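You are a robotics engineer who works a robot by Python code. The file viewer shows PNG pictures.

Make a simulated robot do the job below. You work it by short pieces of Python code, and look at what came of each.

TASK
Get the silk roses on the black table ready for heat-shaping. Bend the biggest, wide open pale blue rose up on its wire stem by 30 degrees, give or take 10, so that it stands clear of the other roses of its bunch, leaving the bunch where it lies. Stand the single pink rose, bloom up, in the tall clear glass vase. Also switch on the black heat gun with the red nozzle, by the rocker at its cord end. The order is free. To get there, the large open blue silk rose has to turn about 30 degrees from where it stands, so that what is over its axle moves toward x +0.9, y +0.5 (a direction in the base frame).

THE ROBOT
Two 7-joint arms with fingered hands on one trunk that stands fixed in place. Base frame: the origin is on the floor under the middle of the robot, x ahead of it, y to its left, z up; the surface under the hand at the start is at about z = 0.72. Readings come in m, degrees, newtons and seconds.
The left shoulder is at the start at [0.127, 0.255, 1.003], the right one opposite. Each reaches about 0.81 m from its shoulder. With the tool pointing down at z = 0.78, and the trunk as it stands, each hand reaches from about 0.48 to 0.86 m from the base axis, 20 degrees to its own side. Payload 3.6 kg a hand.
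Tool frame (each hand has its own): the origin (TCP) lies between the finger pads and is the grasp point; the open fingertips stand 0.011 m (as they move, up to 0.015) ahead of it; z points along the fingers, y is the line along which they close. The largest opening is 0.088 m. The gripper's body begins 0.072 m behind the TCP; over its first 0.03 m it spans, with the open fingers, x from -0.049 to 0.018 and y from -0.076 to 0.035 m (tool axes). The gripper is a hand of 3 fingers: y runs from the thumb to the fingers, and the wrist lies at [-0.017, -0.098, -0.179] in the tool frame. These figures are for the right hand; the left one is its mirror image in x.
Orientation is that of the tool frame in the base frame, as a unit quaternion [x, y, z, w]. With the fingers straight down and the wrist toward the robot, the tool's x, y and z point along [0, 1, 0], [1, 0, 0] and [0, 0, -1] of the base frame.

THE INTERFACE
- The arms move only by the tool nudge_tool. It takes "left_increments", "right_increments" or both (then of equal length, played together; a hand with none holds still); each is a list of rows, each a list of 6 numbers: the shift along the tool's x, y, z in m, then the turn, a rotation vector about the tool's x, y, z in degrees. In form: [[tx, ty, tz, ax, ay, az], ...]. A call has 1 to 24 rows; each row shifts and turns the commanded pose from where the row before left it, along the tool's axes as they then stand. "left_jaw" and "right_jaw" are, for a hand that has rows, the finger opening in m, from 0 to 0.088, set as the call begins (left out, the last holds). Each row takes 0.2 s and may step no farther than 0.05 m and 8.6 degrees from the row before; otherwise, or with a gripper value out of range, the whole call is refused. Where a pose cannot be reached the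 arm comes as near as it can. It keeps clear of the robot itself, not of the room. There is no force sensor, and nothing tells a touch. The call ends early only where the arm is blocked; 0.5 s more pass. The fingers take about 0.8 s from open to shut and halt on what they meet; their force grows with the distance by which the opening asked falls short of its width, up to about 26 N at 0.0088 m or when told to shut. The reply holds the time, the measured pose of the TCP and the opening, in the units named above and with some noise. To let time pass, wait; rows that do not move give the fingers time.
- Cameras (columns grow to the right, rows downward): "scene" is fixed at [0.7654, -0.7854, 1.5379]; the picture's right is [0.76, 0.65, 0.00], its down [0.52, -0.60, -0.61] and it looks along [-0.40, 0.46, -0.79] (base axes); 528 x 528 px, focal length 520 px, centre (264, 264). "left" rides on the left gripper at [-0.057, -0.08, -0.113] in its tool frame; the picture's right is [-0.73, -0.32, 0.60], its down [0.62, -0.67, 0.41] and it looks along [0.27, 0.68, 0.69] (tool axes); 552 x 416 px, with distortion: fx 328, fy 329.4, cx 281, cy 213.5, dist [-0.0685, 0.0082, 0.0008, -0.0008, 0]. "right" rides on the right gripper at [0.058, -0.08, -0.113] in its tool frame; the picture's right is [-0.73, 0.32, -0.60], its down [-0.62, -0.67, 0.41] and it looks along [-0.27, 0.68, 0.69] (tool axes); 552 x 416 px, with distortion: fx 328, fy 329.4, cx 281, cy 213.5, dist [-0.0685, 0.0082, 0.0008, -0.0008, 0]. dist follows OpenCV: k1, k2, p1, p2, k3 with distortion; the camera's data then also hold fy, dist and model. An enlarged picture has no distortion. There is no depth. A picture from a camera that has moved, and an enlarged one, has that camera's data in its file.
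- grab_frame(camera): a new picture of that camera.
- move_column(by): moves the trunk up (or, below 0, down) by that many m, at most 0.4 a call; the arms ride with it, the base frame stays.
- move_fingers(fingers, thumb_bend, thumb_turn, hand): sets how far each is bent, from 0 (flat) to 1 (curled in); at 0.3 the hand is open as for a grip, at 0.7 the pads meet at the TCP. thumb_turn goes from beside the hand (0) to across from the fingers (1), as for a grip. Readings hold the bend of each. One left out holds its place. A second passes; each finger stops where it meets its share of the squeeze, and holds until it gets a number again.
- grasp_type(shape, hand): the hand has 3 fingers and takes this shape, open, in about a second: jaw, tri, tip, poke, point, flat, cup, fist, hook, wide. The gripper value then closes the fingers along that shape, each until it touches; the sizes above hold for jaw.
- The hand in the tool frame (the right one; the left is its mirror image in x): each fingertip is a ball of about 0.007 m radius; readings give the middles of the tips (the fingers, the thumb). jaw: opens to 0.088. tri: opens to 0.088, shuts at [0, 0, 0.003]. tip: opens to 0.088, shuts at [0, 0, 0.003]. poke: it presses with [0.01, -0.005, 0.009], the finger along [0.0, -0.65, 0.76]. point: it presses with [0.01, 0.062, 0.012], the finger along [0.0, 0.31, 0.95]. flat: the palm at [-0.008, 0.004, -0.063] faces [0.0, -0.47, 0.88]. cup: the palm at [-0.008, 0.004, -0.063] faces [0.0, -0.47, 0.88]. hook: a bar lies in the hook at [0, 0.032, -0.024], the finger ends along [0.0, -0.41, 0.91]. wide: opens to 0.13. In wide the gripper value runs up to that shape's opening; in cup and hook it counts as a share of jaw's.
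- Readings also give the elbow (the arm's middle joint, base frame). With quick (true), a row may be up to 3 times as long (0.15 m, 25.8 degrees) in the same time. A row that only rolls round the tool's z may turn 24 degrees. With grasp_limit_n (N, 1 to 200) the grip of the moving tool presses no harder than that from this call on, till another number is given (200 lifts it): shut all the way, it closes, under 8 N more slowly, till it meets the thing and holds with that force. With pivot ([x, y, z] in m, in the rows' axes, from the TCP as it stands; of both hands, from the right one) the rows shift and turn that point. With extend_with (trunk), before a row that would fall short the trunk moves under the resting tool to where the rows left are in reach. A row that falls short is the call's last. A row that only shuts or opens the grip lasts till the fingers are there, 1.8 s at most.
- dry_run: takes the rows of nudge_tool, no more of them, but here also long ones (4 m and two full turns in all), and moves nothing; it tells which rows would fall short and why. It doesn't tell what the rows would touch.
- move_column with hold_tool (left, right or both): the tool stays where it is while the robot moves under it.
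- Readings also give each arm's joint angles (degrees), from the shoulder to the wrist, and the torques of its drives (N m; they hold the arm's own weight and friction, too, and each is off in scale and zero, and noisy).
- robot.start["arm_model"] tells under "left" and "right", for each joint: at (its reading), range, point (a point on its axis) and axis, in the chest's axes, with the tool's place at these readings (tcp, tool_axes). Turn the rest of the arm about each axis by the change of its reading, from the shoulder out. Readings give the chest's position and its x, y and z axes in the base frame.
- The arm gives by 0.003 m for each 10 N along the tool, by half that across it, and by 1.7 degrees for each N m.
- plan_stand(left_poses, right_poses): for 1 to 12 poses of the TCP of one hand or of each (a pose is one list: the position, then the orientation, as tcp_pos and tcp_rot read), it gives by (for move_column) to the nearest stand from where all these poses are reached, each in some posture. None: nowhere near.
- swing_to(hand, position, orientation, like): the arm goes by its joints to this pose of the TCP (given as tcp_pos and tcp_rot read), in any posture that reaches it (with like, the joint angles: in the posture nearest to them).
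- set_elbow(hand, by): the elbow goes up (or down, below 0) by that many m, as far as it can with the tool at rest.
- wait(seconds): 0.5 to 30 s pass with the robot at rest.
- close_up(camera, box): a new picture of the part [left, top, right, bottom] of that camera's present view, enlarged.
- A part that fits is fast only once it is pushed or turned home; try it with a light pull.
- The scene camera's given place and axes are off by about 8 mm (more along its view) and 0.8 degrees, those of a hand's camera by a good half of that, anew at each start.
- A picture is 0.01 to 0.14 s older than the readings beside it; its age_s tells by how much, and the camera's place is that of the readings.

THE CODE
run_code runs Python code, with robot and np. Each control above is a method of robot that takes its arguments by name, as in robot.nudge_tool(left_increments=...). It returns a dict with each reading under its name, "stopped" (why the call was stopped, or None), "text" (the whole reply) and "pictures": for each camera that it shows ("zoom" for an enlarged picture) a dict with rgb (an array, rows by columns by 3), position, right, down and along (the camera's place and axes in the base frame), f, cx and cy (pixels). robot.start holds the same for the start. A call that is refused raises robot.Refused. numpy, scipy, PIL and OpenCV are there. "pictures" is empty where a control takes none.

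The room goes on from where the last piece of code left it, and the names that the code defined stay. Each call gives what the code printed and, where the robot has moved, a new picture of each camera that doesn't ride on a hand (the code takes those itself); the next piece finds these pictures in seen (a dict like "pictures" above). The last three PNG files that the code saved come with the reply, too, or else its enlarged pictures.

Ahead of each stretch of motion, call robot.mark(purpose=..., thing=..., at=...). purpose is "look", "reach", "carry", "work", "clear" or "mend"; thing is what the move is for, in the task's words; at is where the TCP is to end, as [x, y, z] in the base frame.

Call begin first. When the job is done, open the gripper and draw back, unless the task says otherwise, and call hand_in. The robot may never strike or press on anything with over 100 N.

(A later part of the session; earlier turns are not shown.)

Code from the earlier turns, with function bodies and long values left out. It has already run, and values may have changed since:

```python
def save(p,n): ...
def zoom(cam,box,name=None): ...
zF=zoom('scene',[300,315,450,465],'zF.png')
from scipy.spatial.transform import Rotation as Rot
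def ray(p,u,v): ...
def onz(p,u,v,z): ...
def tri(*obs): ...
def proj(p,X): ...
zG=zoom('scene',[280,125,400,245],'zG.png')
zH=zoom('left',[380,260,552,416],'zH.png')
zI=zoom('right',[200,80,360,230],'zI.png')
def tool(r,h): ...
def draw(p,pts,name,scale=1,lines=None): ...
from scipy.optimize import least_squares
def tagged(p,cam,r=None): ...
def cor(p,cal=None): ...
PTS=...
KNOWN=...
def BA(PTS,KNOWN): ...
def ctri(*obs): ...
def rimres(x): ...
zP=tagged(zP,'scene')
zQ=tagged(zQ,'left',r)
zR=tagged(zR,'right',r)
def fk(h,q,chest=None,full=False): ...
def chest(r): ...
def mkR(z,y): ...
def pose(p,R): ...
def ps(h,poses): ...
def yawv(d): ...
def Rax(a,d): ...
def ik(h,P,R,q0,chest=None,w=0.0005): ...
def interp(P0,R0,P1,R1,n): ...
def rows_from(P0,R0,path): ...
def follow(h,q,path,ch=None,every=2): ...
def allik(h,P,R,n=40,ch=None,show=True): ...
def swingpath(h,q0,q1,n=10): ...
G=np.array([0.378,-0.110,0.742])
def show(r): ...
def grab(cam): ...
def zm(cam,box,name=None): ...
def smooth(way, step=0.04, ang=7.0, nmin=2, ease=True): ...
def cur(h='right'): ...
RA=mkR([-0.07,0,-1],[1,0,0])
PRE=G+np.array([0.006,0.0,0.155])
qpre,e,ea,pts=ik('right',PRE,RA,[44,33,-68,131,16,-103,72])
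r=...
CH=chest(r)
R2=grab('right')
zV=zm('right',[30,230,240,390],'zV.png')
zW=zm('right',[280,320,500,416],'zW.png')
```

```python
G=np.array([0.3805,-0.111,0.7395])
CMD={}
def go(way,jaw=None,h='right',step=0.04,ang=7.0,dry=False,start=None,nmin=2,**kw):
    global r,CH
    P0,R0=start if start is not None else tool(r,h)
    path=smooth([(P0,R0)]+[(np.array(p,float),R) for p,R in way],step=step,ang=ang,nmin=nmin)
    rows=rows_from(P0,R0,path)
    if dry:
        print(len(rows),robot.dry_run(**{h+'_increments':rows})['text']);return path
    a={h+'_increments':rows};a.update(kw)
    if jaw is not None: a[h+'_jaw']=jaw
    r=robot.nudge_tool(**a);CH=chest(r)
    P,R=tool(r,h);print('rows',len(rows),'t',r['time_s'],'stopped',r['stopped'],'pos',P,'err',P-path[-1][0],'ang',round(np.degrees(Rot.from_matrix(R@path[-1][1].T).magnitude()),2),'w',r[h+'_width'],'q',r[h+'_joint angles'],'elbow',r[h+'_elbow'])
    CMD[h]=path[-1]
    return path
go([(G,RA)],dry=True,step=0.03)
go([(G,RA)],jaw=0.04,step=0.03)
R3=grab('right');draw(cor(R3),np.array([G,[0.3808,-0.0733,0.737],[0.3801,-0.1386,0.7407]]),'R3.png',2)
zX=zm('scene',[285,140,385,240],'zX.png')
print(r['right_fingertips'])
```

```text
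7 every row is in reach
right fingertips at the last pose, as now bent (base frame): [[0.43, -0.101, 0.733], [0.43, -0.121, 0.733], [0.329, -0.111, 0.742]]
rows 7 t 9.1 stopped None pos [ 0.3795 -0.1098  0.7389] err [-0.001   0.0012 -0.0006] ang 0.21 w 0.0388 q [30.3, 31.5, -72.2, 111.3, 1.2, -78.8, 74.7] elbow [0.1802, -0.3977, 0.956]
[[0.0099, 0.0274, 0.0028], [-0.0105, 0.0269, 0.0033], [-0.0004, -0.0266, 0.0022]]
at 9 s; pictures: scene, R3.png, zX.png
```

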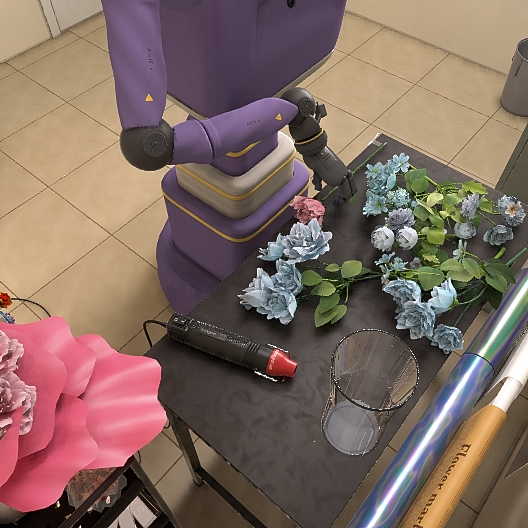

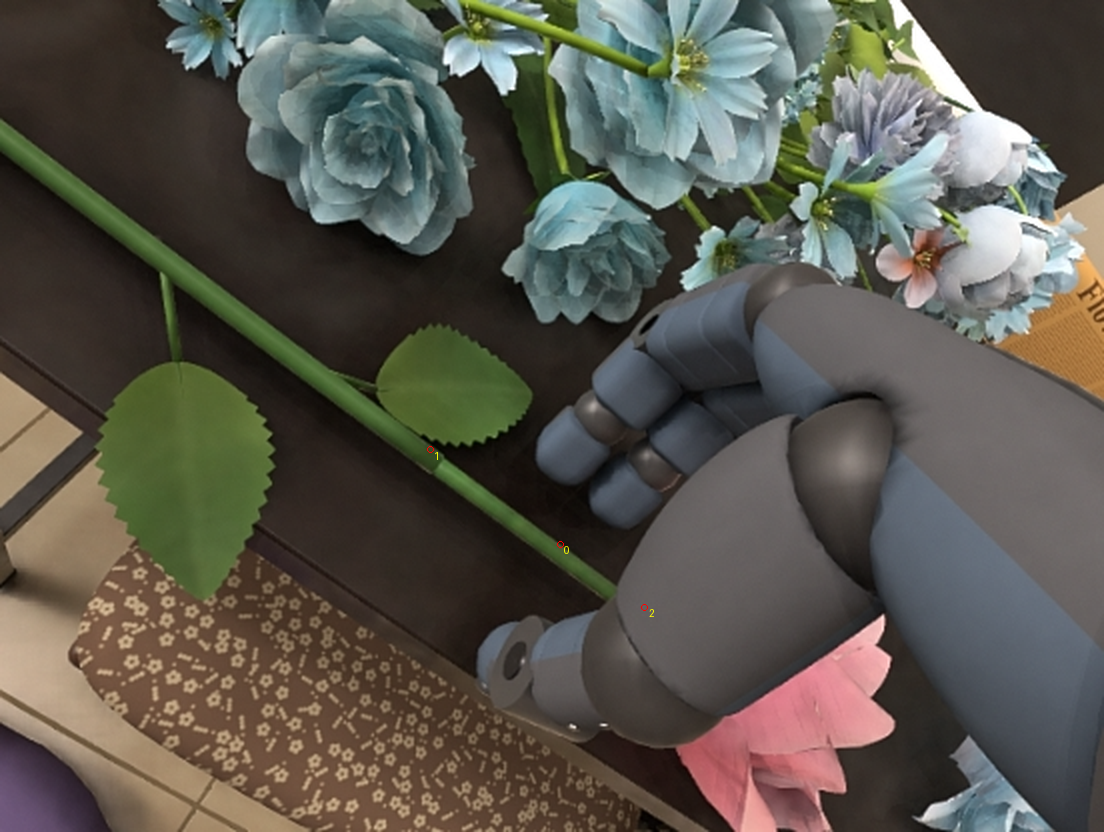

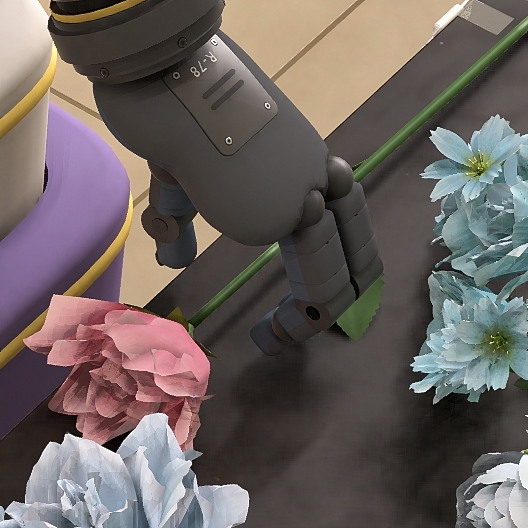

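```python
P,R=cur();T=P+np.array(r['right_fingertips'])@R.T
print(T,proj(cor(zX),T),proj(cor(R3),T)*2)
PTS['junction'].append((R3,218.3,232));PTS['leaf tip'].append((R3,265.7,198));PTS['leaf base'].append((R3,188,194));PTS['leaf2tip'].append((R3,102,299.3));PTS['leaf2base'].append((R3,89,181))
KNOWN+=[(zX,T[1],267,337,6),(R3,T[0],282,228,5),(R3,T[1],309,250,5)]
ZT=BA(PTS,KNOWN)
```

```text
[[ 0.4066 -0.0999  0.7343]
 [ 0.4061 -0.1203  0.7338]
 [ 0.3528 -0.1102  0.7385]] [[298.4931 313.1511]
 [267.8551 342.4128]
 [175.0982 258.004 ]] [[552.1145 443.8471]
 [606.2054 491.8205]
 [508.0861 647.3864]]
scene [ 0.0026 -0.0056  0.0019] [-1.1222 -0.4102 -1.4799]
left [0.0028 0.0057 0.0078] [-0.0512  0.1242  0.6077]
right [ 0.009  -0.0048 -0.0064] [ 0.1098 -0.8115  0.9726]
table 0.7235242607531843 cost 27.083887875334153
I [ 0.3754 -0.5392  0.7743] [0.0001 0.0001]
O [ 0.3639 -0.5429  0.7713] [0. 0.]
t_spot1 [ 0.376  -0.4846  0.7232] [0.0004 0.0004]
t_spot2 [ 0.4127 -0.5727  0.7232] [0.0005 0.0005]
T [ 0.4092 -0.5282  0.7705] [0. 0.]
leaftipB [ 0.5497 -0.3904  0.7444] [0. 0.]
junction [ 0.3802 -0.0733  0.7339] [0.0002 0.0005 0.0001 0.0004]
leaf tip [ 0.4271 -0.0885  0.7205] [0.0002 0.0012 0.0004 0.0014]
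leaf base [ 0.3927 -0.0527  0.7241] [0.0001 0.0004 0.0005 0.0001]
leaf joint [ 0.3835 -0.0409  0.732 ] [0. 0.]
calyx [ 0.3791 -0.1391  0.7382] [0.0004 0.0004 0.0002]
daisy2 [ 0.4495 -0.0574  0.8068] [0.0007 0.0006 0.0012]
pinkfl [ 0.5392 -0.1736  0.7877] [0.0001 0.0001]
daisy3 [ 0.5803 -0.2251  0.7922] [0. 0.]
daisy4 [ 0.6818 -0.1119  0.7756] [0.0008 0.0008]
t_spot3 [ 0.6607 -0.5467  0.7239] [0.0001 0.0001]
leaf2tip [ 0.3329 -0.0509  0.7189] [0.0003 0.0004 0.0007]
leaf2base [ 0.3688 -0.0165  0.7212] [0.0005 0.0004 0.0003 0.0002]
pA [ 0.4781 -0.2546  0.8186] [0.0003 0.0006 0.0004]
leafAtip [ 0.5378 -0.2361  0.7633] [0.0008 0.0003 0.0009]
bluec [ 0.4292 -0.2831  0.8056] [0.0013 0.0005 0.0008]
lbase [ 0.5116 -0.2655  0.7522] [0. 0.]
[7.1698 1.9118]
[12.0052  3.117 ]
[-10.6224  -4.4282]
[-17.8706  -9.6812]
[-4.3303 -1.0473]
[3.2094 6.9623]
[-3.0617  4.3119]
[-3.7606 -8.6219]
[-6.6317 -0.0762]
[3.5415 0.5912]
[-2.0985 -3.0657]
[-2.9618 -1.664 ]
at 9 s; pictures: none, as the robot has not moved
```

```python
r=robot.nudge_tool(right_increments=[[0,0,0.0022,0,0,0]]+[[0,0,0,0,0,0]]*3,right_jaw=0.0,grasp_limit_n=18);show(r);print(r['right_fingertips'])
R4=grab('right');draw(cor(R4),None,'R4.png',2)
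zX=zm('scene',[285,140,385,240],'zX.png')
```

```text
time_s 10.3
stopped None
right_tcp_pos [0.3783, -0.1105, 0.7366]
right_tcp_rot [0.707, 0.706, -0.023, -0.025]
right_width 0.0165
right_bend [0.65, 0.62, 1.0]
right_joint angles [30.2, 31.4, -72.2, 110.7, 1.1, -78.3, 74.8]
right_elbow [0.1824, -0.3938, 0.9569]
left_tcp_pos [0.4067, -0.0754, 1.2399]
chest position [0.039, -0.0013, 1.2073]
[[0.0099, 0.0141, 0.0022], [-0.0102, 0.0138, 0.0026], [0.0004, -0.0168, 0.002]]
at 11 s; pictures: scene, R4.png, zX.png
```

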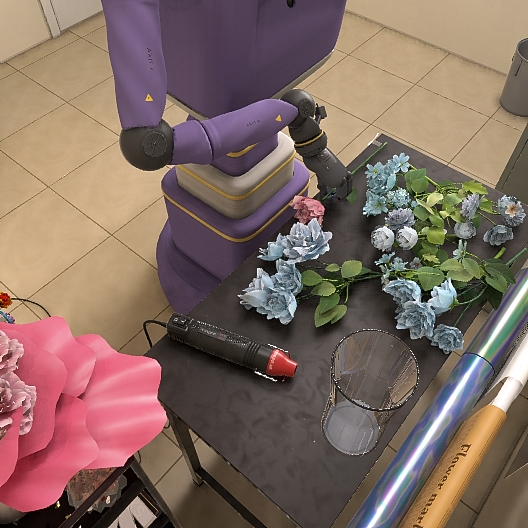

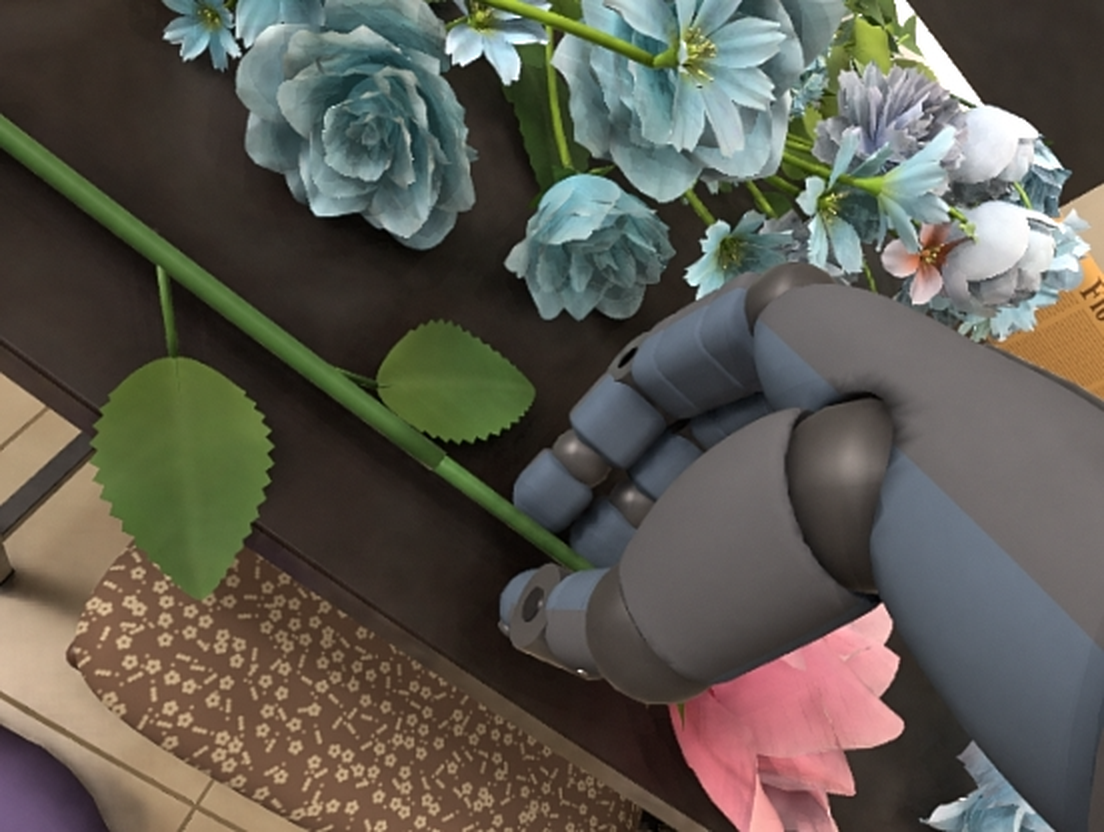

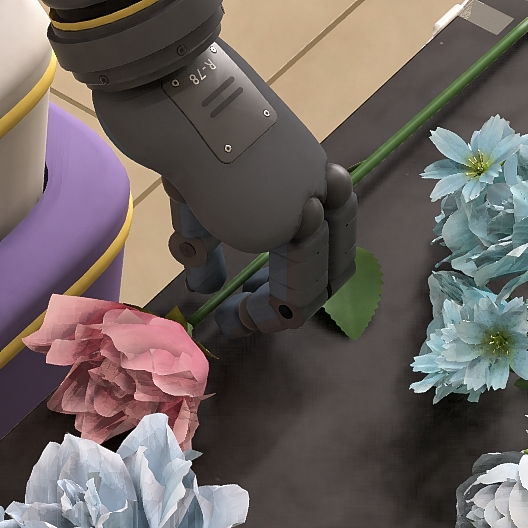

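```python
o=robot.grab_frame(camera='right');print(o['text'])
print(r['right_joint torques'])
zY=zm('right',[220,200,340,340],'zY.png')
zX=zm('scene',[305,175,365,235],'zX.png')
```

```text
taken
[7.83, 0.33, 3.18, 4.45, -0.46, 0.29, 0.14]
at 11 s; pictures: zY.png, zX.png
```

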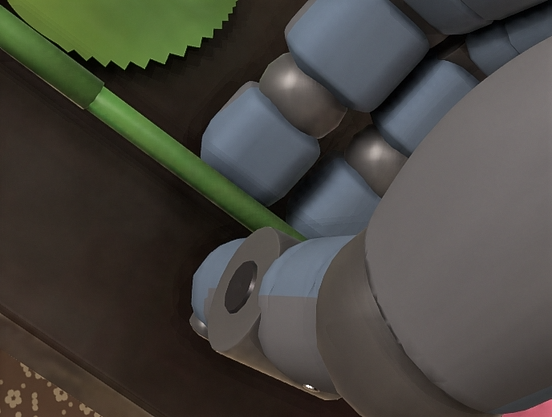

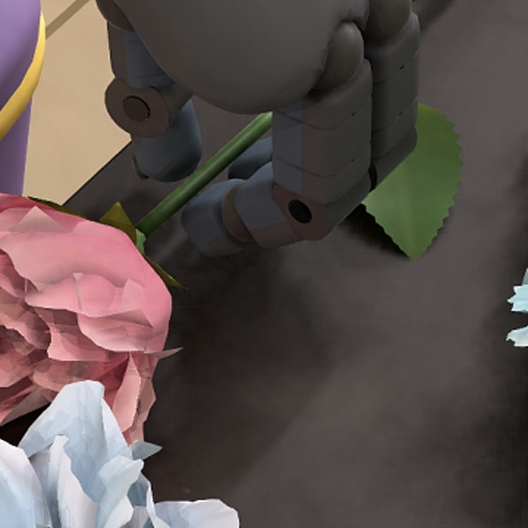

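```python
r=robot.wait(seconds=0.5);show(r);print(r['right_fingertips'],r['right_joint torques'])
zY=zm('right',[220,200,340,340],'zY.png')
```

```text
time_s 11.2
stopped None
right_tcp_pos [0.3783, -0.1104, 0.7366]
right_tcp_rot [0.707, 0.706, -0.023, -0.025]
right_width 0.0031
right_bend [0.71, 0.68, 1.0]
right_joint angles [30.2, 31.4, -72.2, 110.7, 1.1, -78.3, 74.8]
right_elbow [0.1824, -0.3938, 0.9569]
left_tcp_pos [0.4067, -0.0754, 1.2399]
chest position [0.039, -0.0013, 1.2073]
[[0.0099, 0.0056, 0.0035], [-0.0103, 0.0057, 0.0029], [0.0, -0.0081, 0.0018]] [7.62, 0.72, 3.29, 4.69, -0.42, 0.25, 0.13]
at 12 s; pictures: scene, zY.png
```

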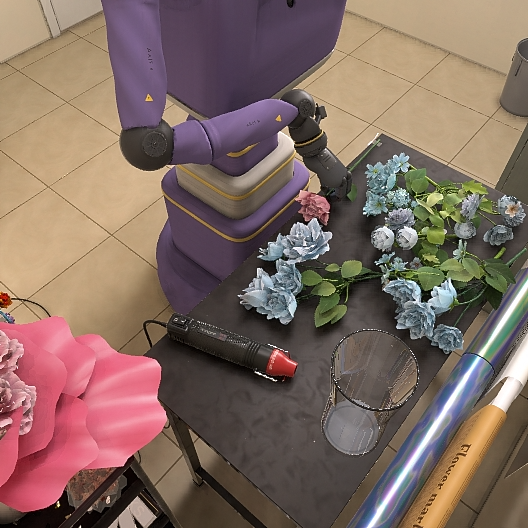

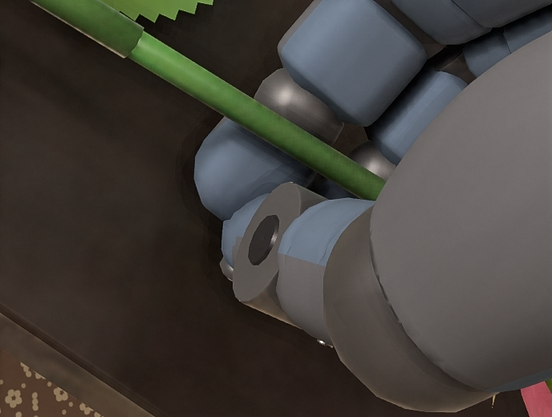

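```python
R5=grab('right');draw(cor(R5),None,'R5.png',2)
zX=zm('scene',[285,125,400,240],'zX.png')
zZ=zm('left',[380,260,552,416],'zZ.png')
```

```text
at 12 s; pictures: R5.png, zX.png, zZ.png
```

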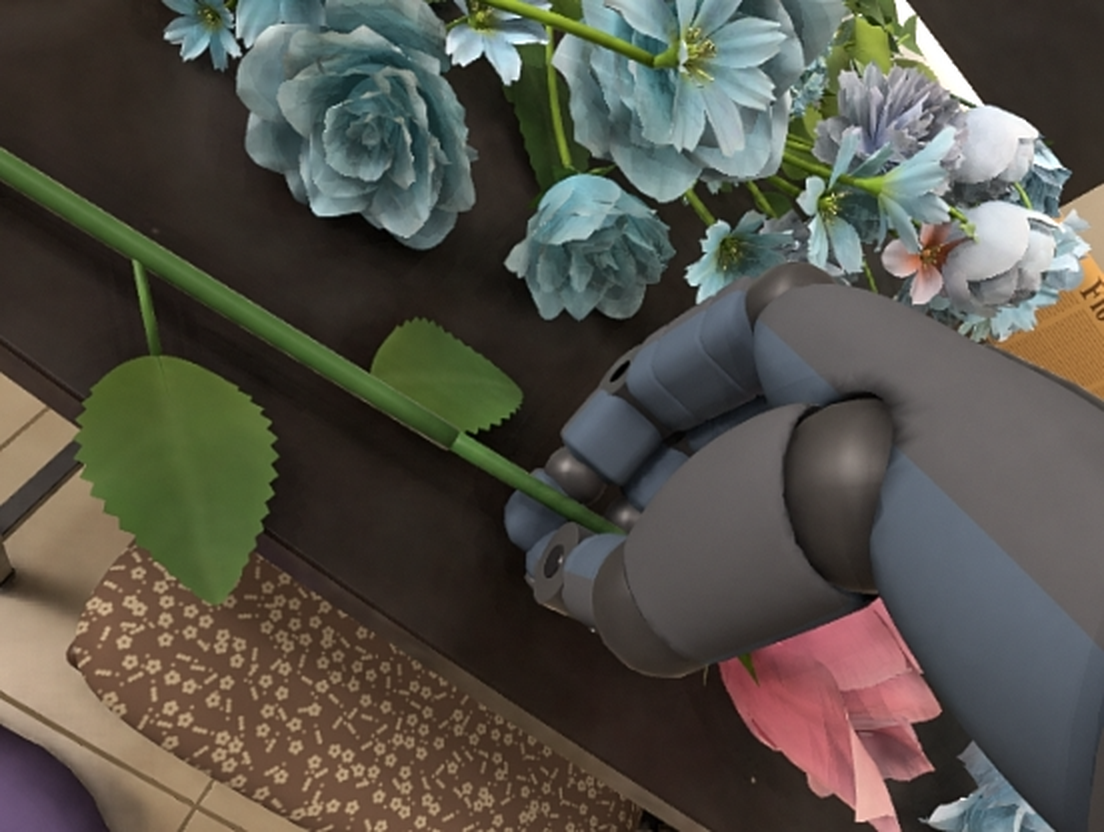

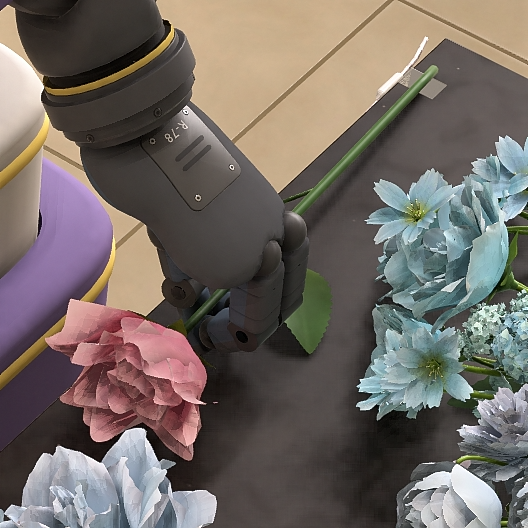

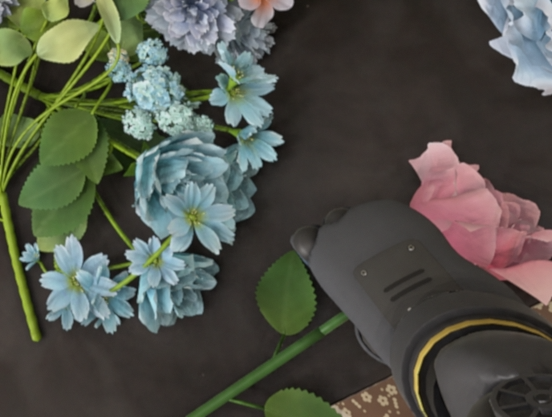

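```python
P,R=cur()
def intool(X): return R.T@(X-P)
j=ctri((R5,227,220),(zZ,343,317));print('junction?',j,intool(j[0]))
for n,obs in dict(leaf1tip=[(R5,261.5,199),(zX,311,353),(zZ,293,250)],leaf2joint=[(R5,68.5,126),(zX,316,190),(zZ,224,396)],leaf2base=[(R5,78,178),(zZ,265,409)],).items():
    X,e=ctri(*obs);print(n,X,e,intool(X))
def plane(p,a,b):
    o,d1=ray(cor(p),*a);_,d2=ray(cor(p),*b);n=np.cross(d1,d2);return n/np.linalg.norm(n),o
def line2(pl):
    N=np.array([n for n,o in pl]);b=np.array([n@o for n,o in pl])
    d=np.linalg.svd(N)[2][-1];X=np.linalg.lstsq(np.vstack([N,d]),np.append(b,d@P),rcond=None)[0];return X,d
X,d=line2([plane(R5,(0,82),(305,264)),plane(zX,(434,71),(188,328))]);print(X,d,intool(X),R.T@d)
X0,d0=line2([plane(R4,(0,65),(290,281)),plane(zG,(469,80),(180,337))]);print('before',X0,d0,intool(X0),R.T@d0)
def online(X,d,p,u,v):
    o,e=ray(cor(p),u,v);t=np.linalg.lstsq(np.stack([d,-e],1),o-X,rcond=None)[0];return X+d*t[0]
print('end',online(X,d,zX,434,71),'before',online(X0,d0,zG,469,80))
zY=zm('right',[245,225,325,305],'zY.png')
zX2=zm('scene',[310,175,354,219],'zX2.png')
```

```text
junction? (array([ 0.384 , -0.0772,  0.7348]), array([0.0069, 0.0069])) [0.0332 0.0058 0.0015]
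leaf1tip [ 0.4231 -0.0835  0.7209] [0.0014 0.0014 0.0008] [0.0269 0.0458 0.0127]
leaf2joint [ 0.3739 -0.0002  0.7355] [0.0024 0.0034 0.0011] [ 0.1101 -0.0045  0.0017]
leaf2base [ 0.3608 -0.0153  0.7352] [0.0007 0.0007] [ 0.0951 -0.0175  0.0029]
[ 0.3843 -0.1083  0.7506] [ 0.0824 -0.9901  0.1138] [ 0.0022  0.005  -0.0143] [-0.9896  0.0757 -0.122 ]
before [ 0.3803 -0.1104  0.7377] [-0.0116 -0.9981  0.0603] [ 0.0001  0.002  -0.0013] [-0.998  -0.0143 -0.0623]
end [0.3655 0.118  0.7245] before [0.383  0.1211 0.7237]
at 12 s; pictures: zY.png, zX2.png
```

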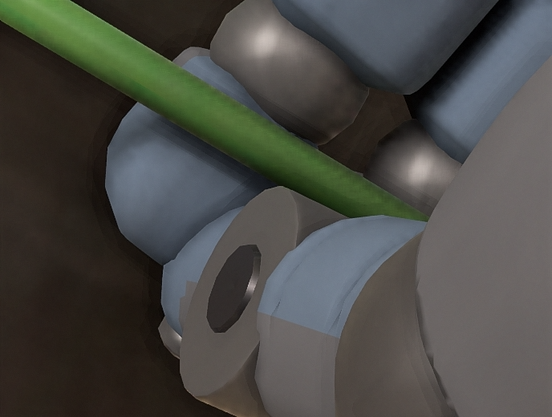

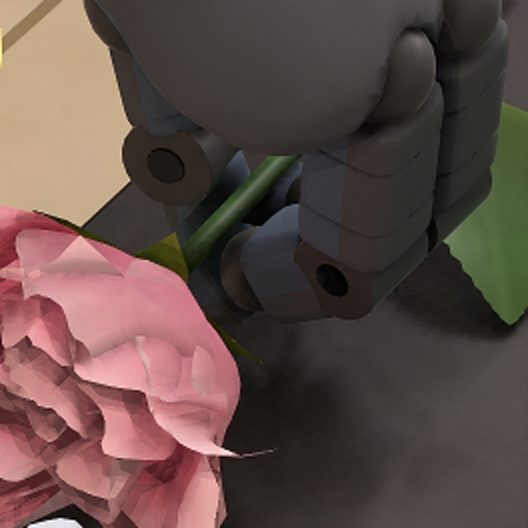

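```python
robot.mark(purpose='mend',thing='single pink rose',at=[0.380,-0.111,0.7415])
r=robot.nudge_tool(right_increments=[[0,0,0,0,0,0]]*3+[[0,0.001,-0.0025,0,0,0],[0,0.0005,-0.0022,0,0,0]],right_jaw=0.026);show(r);print(r['right_fingertips'])
R6=grab('right');draw(cor(R6),None,'R6.png',2)
zX=zm('scene',[285,125,400,240],'zX.png')
zX2=zm('scene',[300,165,366,231],'zX2.png')
```

```text
time_s 13.8
stopped None
right_tcp_pos [0.3816, -0.1109, 0.7418]
right_tcp_rot [0.707, 0.706, -0.022, -0.024]
right_width 0.0235
right_bend [0.59, 0.59, 1.0]
right_joint angles [31.5, 31.7, -73.0, 111.3, 1.9, -78.9, 75.3]
right_elbow [0.187, -0.393, 0.9574]
left_tcp_pos [0.4067, -0.0754, 1.2399]
chest position [0.039, -0.0013, 1.2073]
[[0.0103, 0.0195, 0.003], [-0.0098, 0.0193, 0.0026], [-0.0009, -0.0206, 0.0029]]
at 14 s; pictures: scene, R6.png, zX.png, zX2.png
```

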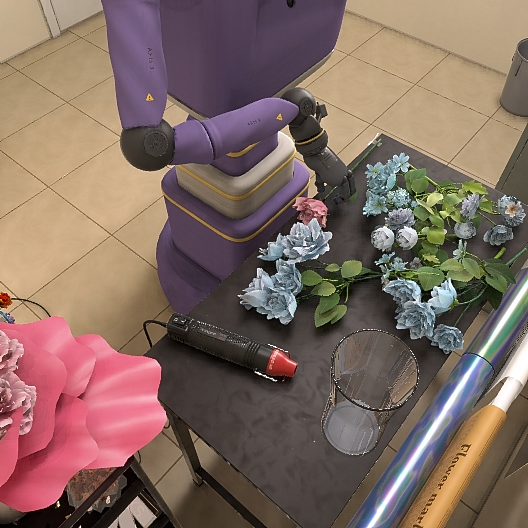

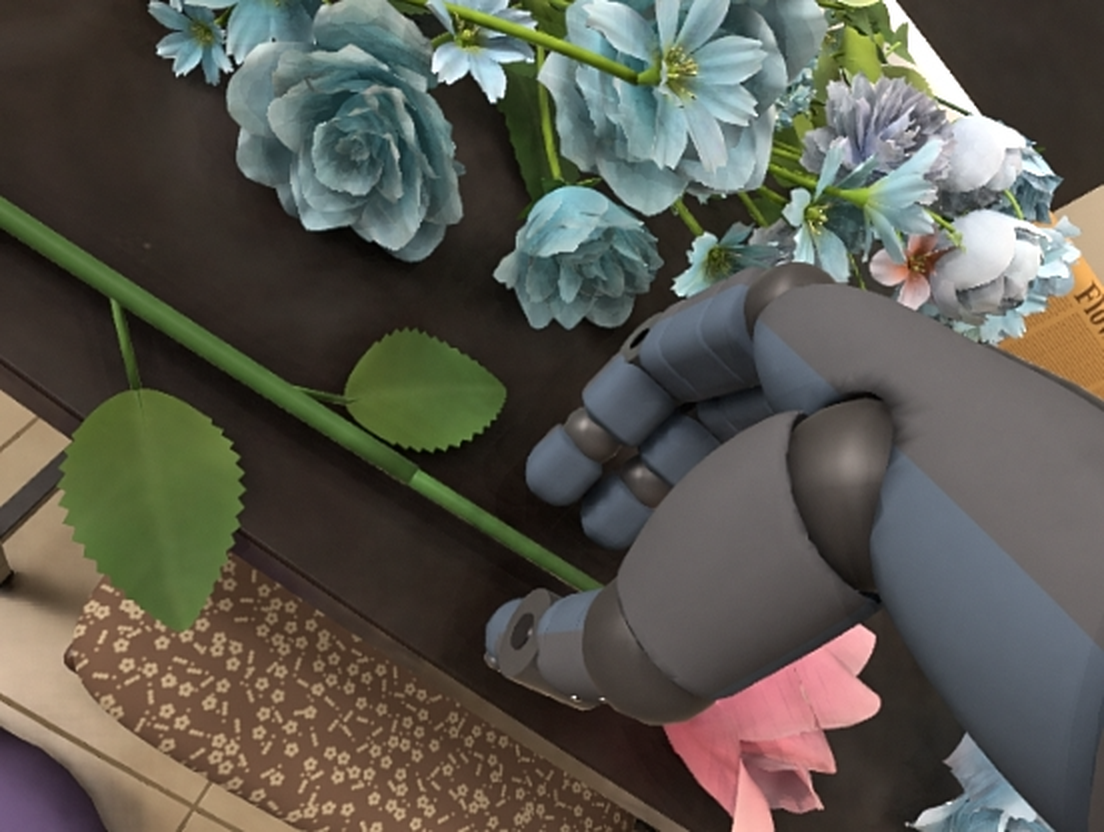

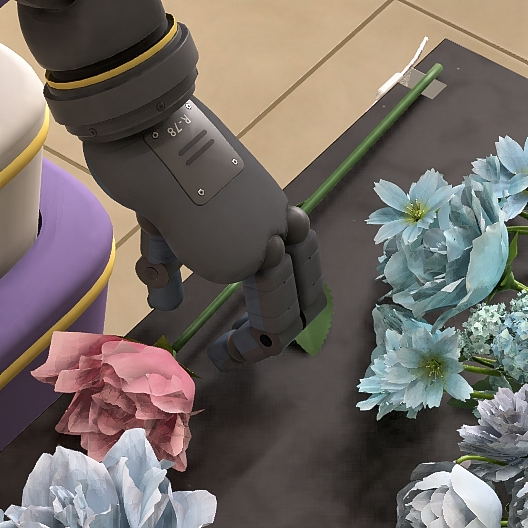

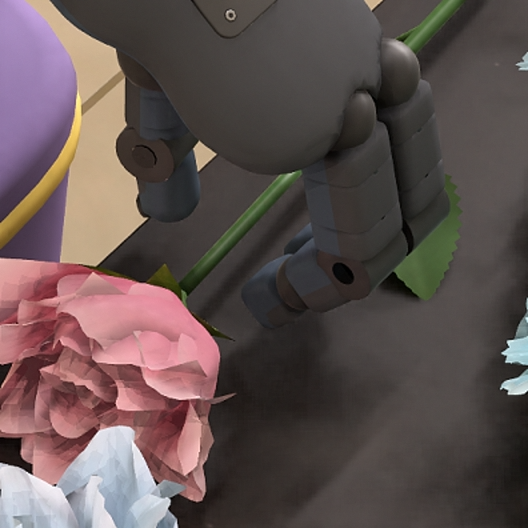

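```python
P,R=cur();T=P+np.array(r['right_fingertips'])@R.T
X,d=line2([plane(R6,(0,106),(295,293)),plane(zX,(438,68),(172,350))]);print(X,d,intool(X),R.T@d)
print('end',online(X,d,zX,438,68))
print(proj(cor(zX2),T),proj(cor(R6),T)*2)
zY=zm('right',[225,200,345,350])
def circ(p,C,rad,n=24):
    p_=cor(p);v=C-p_['position'];v/=np.linalg.norm(v);a=np.cross(v,[0,0,1]);a/=np.linalg.norm(a);b=np.cross(v,a)
    return [C+rad*(np.cos(t)*a+np.sin(t)*b) for t in np.linspace(0,2*np.pi,n)]
draw(cor(zY),T,'a.png',2,lines=[circ(zY,t,0.007) for t in T]+[[X-0.03*d,X+0.03*d]])
draw(cor(zX2),T,'b.png',2,lines=[circ(zX2,t,0.007) for t in T]+[[X-0.03*d,X+0.03*d]])
```

```text
[ 0.3799 -0.1113  0.7371] [ 0.0638 -0.9961  0.0616] [-0.0004 -0.0014  0.0048] [-0.9958  0.061  -0.0685]
end [0.3648 0.1235 0.7225]
[[317.5051 249.8135]
 [273.3807 291.9879]
 [170.1665 197.5653]] [[558.6083 475.6406]
 [614.4304 520.9447]
 [539.3699 636.3208]]
at 14 s; pictures: a.png, b.png
```

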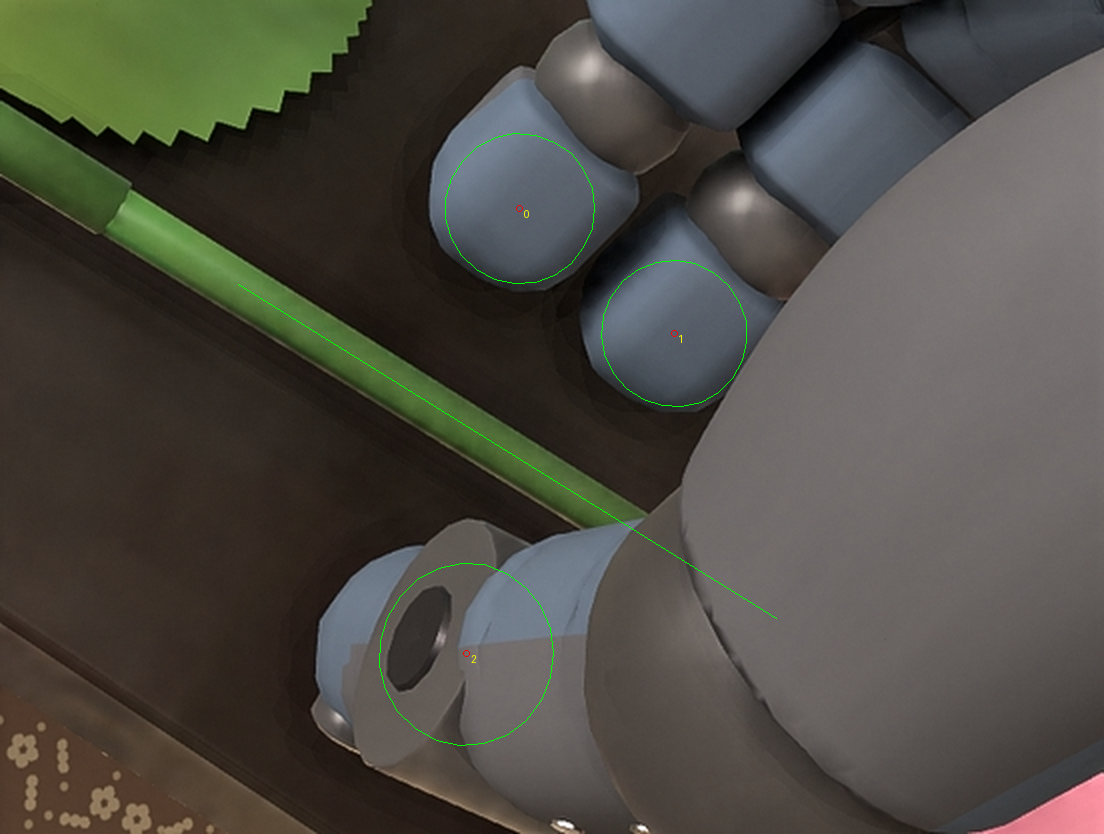

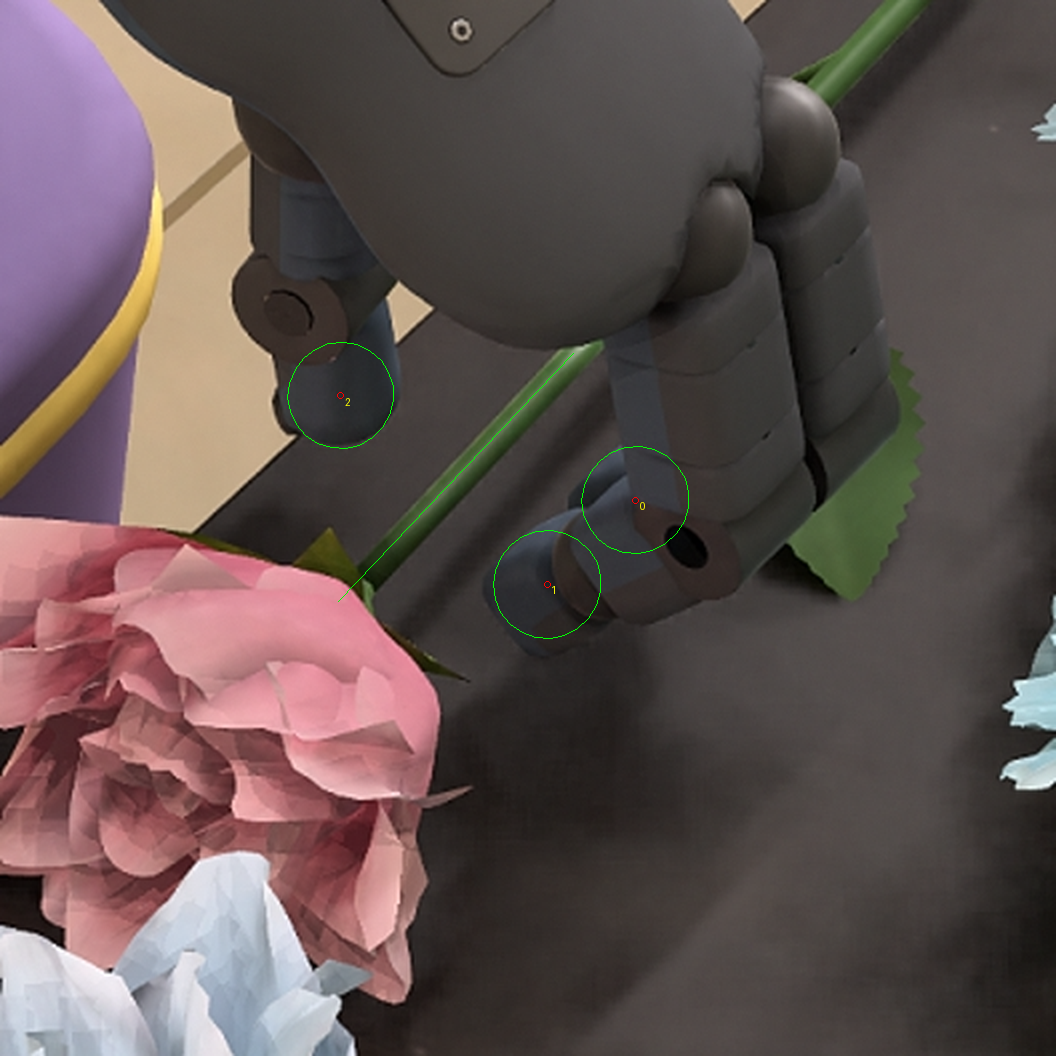

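```python
robot.mark(purpose='reach',thing='single pink rose',at=[0.381,-0.111,0.741])
r=robot.nudge_tool(right_increments=[[0,-0.0007,0.001,0,-3.5,-3.5]]+[[0,0,0,0,0,0]]*8,right_jaw=0.0,grasp_limit_n=6);show(r);print(r['right_fingertips'])
R7=grab('right')
zX=zm('scene',[285,125,400,240],'zX.png')
zX2=zm('scene',[300,165,366,231],'zX2.png')
zY=zm('right',[225,200,345,350],'zY.png')
```

```text
time_s 15.7
stopped None
right_tcp_pos [0.3793, -0.1123, 0.7415]
right_tcp_rot [0.682, 0.73, -0.044, -0.004]
right_width 0.0013
right_bend [0.69, 0.71, 1.0]
right_joint angles [32.8, 31.3, -74.6, 111.0, 2.2, -79.9, 71.4]
right_elbow [0.1958, -0.3913, 0.9616]
left_tcp_pos [0.4067, -0.0754, 1.2399]
chest position [0.039, -0.0012, 1.2073]
[[0.01, 0.0086, 0.0032], [-0.0104, 0.0084, 0.0031], [0.0001, -0.0071, 0.0024]]
at 16 s; pictures: scene, zX.png, zX2.png, zY.png
```

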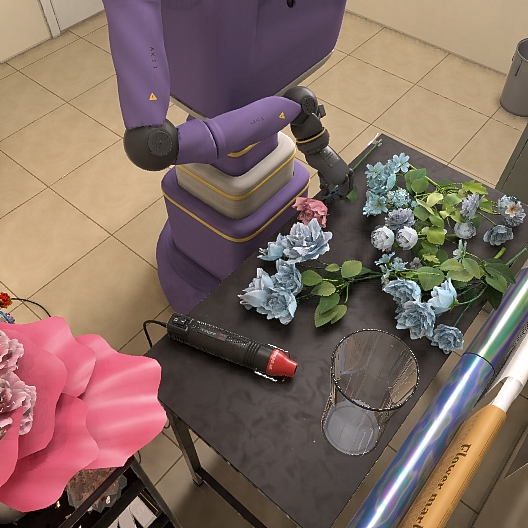

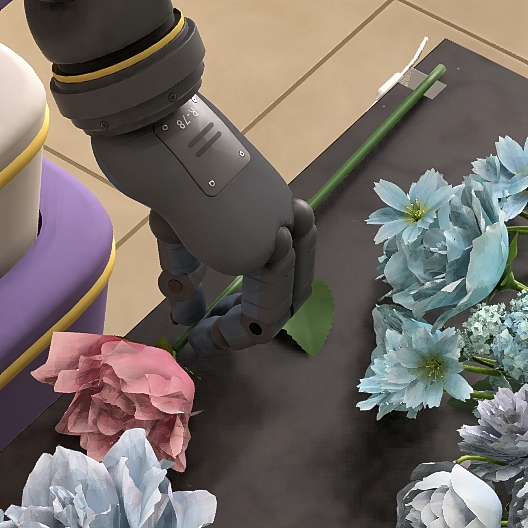

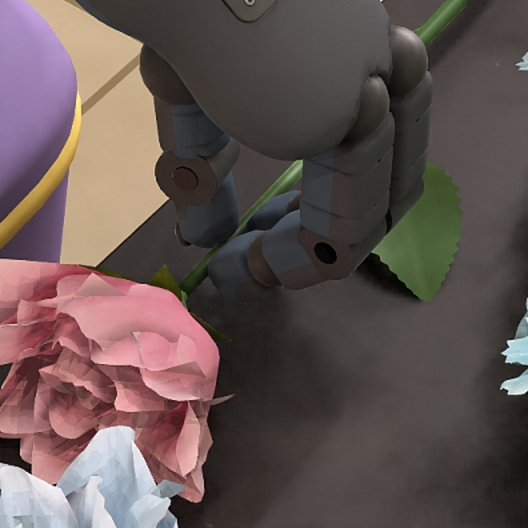

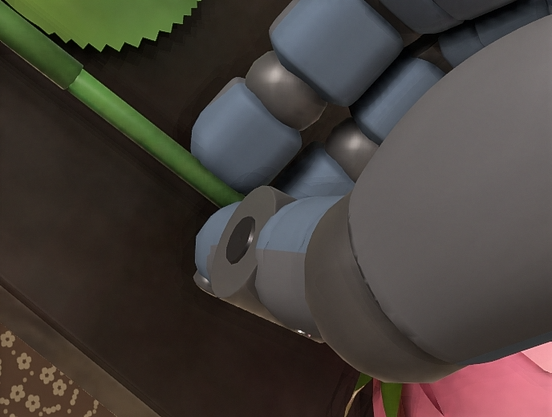

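```python
P,R=cur();T=P+np.array(r['right_fingertips'])@R.T
X,d=line2([plane(zY,(0,21),(235,201)),plane(zX,(441,69),(172,350))]);print(X,d,intool(X),R.T@d)
print('end',online(X,d,zX,441,69),intool(online(X,d,zX,441,69)))
zY2=zm('right',[250,235,320,305]);zX3=zm('scene',[316,180,346,210])
draw(cor(zY2),T,'a.png',2,lines=[circ(zY2,t,0.007) for t in T]+[[X-0.03*d,X+0.03*d]])
draw(cor(zX2),T,'b.png',2,lines=[circ(zX2,t,0.007) for t in T]+[[X-0.03*d,X+0.03*d]])
```

```text
[ 0.38   -0.1126  0.7369] [ 0.06   -0.996   0.0668] [-0.0001  0.001   0.0045] [-0.9999 -0.0106 -0.012 ]
end [0.3657 0.1256 0.721 ] [0.239  0.0035 0.0074]
at 16 s; pictures: a.png, b.png
```

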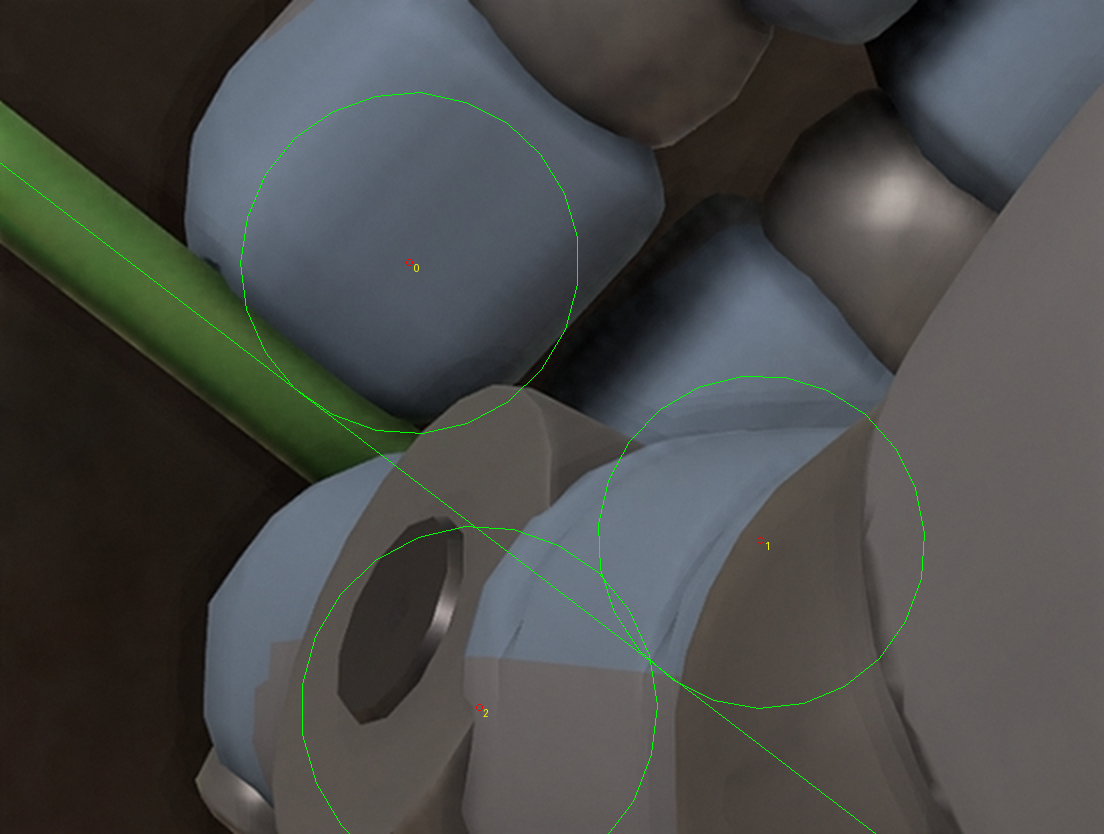

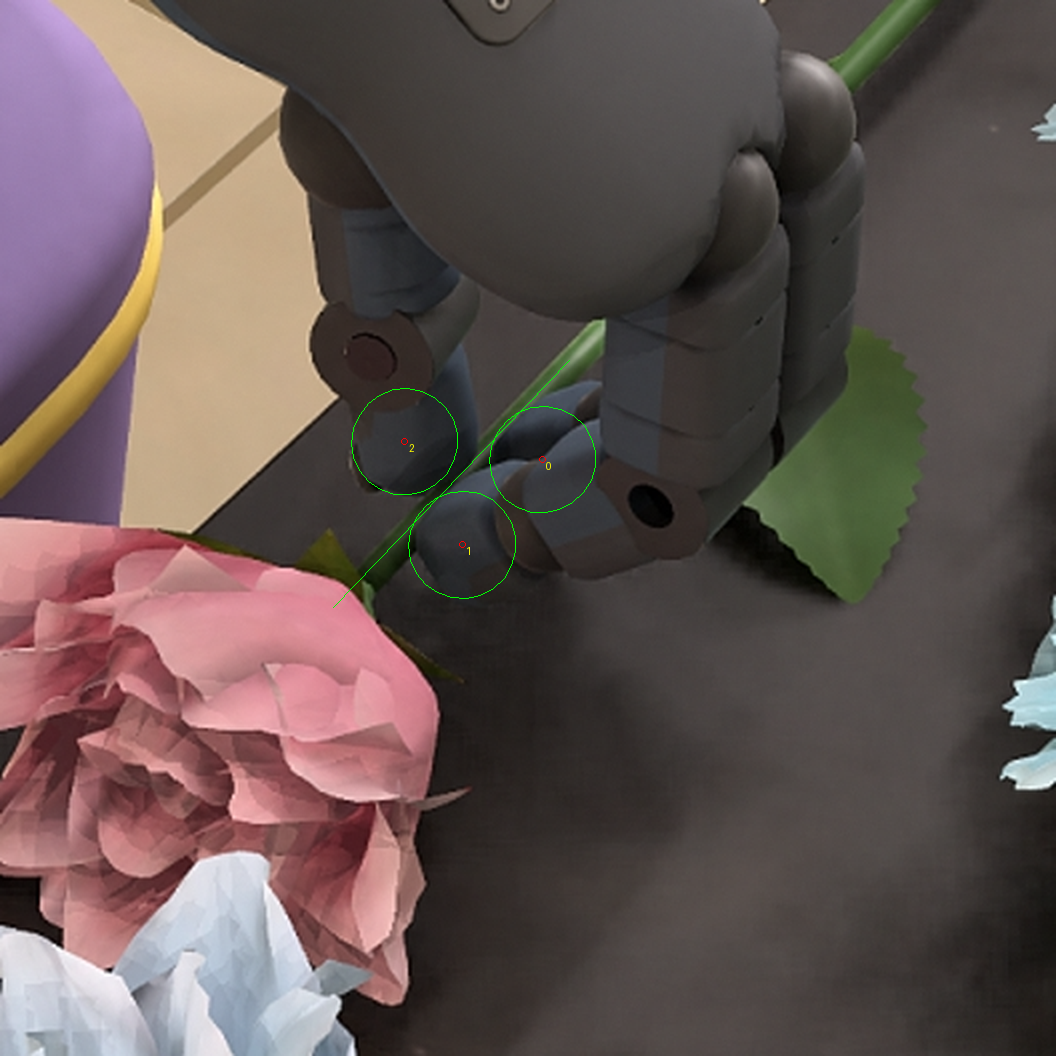

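```python
robot.mark(purpose='carry',thing='single pink rose',at=[0.693,-0.486,0.975])
P,R=cur();zYa=zY
go([(P+[0,0.002,0.045],R)],step=0.02,nmin=3)
print(r['right_fingertips'])
zY=zm('right',[225,200,345,350],'zY.png')
R8=grab('right');draw(cor(R8),None,'R8.png',1)
zX=zm('scene',[285,115,400,230],'zX.png')
```

```text
rows 4 t 16.8 stopped None pos [ 0.381  -0.1103  0.7865] err [ 0.0017  0.     -0.    ] ang 0.2 w 0.0013 q [34.9, 31.8, -72.0, 118.3, 5.6, -87.3, 69.3] elbow [0.2031, -0.3966, 0.9682]
[[0.01, 0.0086, 0.0032], [-0.0104, 0.0084, 0.0031], [0.0001, -0.0071, 0.0024]]
at 17 s; pictures: scene, zY.png, R8.png, zX.png
```

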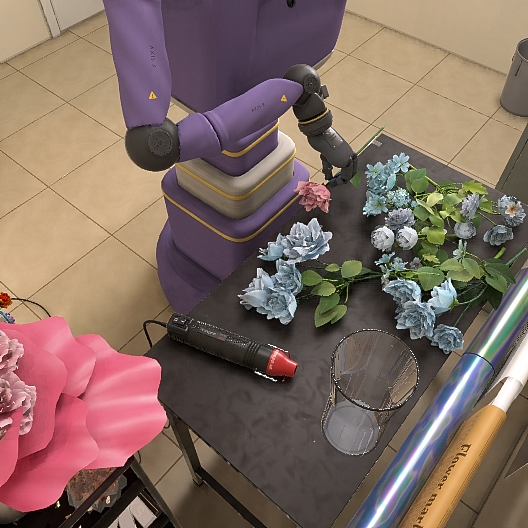

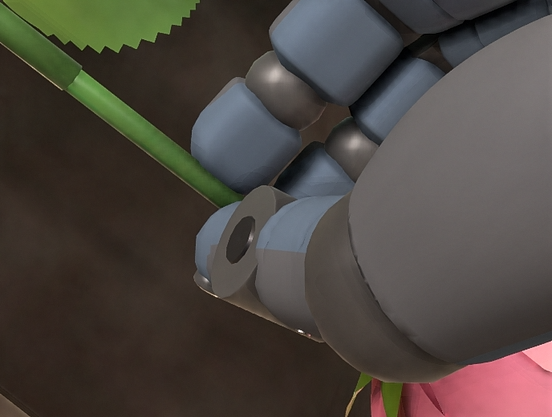

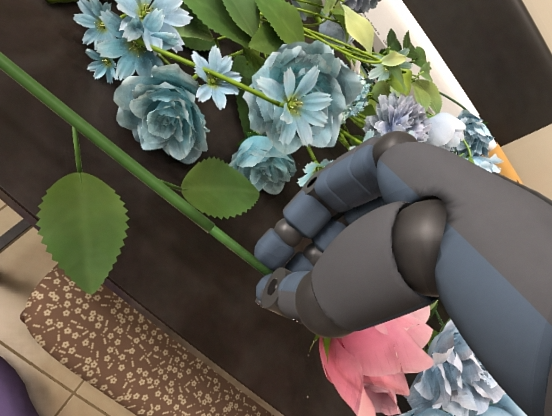

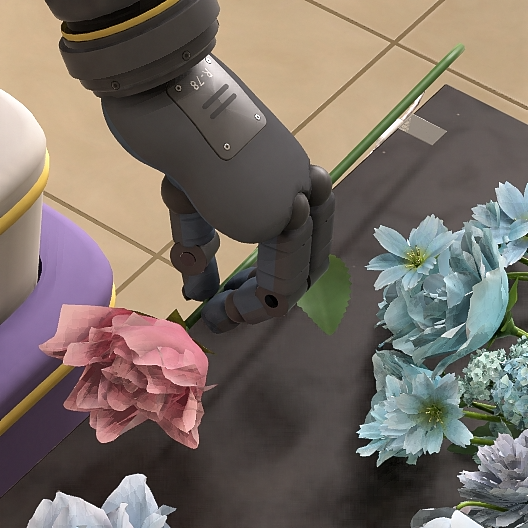

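```python
s=least_squares(rimres,[0.69,-0.49,0.92,0.055]);print(s.x,np.abs(s.fun).max()); VR=s.x
def sil(p,pts):
    for u,v in pts:
        o,d=ray(cor(p),u,v);t=((VR[:2]-o[:2])@d[:2])/(d[:2]@d[:2]);X=o+t*d;print((u,v),'z',round(X[2],4),'r',round(np.linalg.norm(X[:2]-VR[:2]),4))
sil(zI,[(295,68),(278,92),(257,122),(235,152),(215,180),(190,205),(155,228),(130,250),(110,273),(283,310),(240,346),(215,367)])
sil(zF,[(108,230),(106,275),(95,320),(80,365),(350,328),(315,355),(300,395),(285,432)])
P,R=cur()
zY3=zm('right',[20,120,280,310],'zY3.png')
zZ=zm('left',[400,290,552,416],'zZ.png')
save(zI,'zI.png')
```

```text
[ 0.6947 -0.4911  0.9425  0.0543] 0.002078766412822196
(295, 68) z 0.9292 r 0.0522
(278, 92) z 0.912 r 0.0498
(257, 122) z 0.8892 r 0.0466
(235, 152) z 0.8644 r 0.0434
(215, 180) z 0.8399 r 0.0401
(190, 205) z 0.8126 r 0.0399
(155, 228) z 0.7788 r 0.0448
(130, 250) z 0.7491 r 0.0461
(110, 273) z 0.7197 r 0.0446
(283, 310) z 0.8162 r 0.045
(240, 346) z 0.7686 r 0.0474
(215, 367) z 0.7382 r 0.0489
(108, 230) z 0.8738 r 0.0495
(106, 275) z 0.8304 r 0.0462
(95, 320) z 0.7814 r 0.0462
(80, 365) z 0.7262 r 0.048
(350, 328) z 0.8775 r 0.0473
(315, 355) z 0.8373 r 0.0408
(300, 395) z 0.7952 r 0.0429
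(285, 432) z 0.7518 r 0.0445
at 17 s; pictures: zY3.png, zZ.png, zI.png
```

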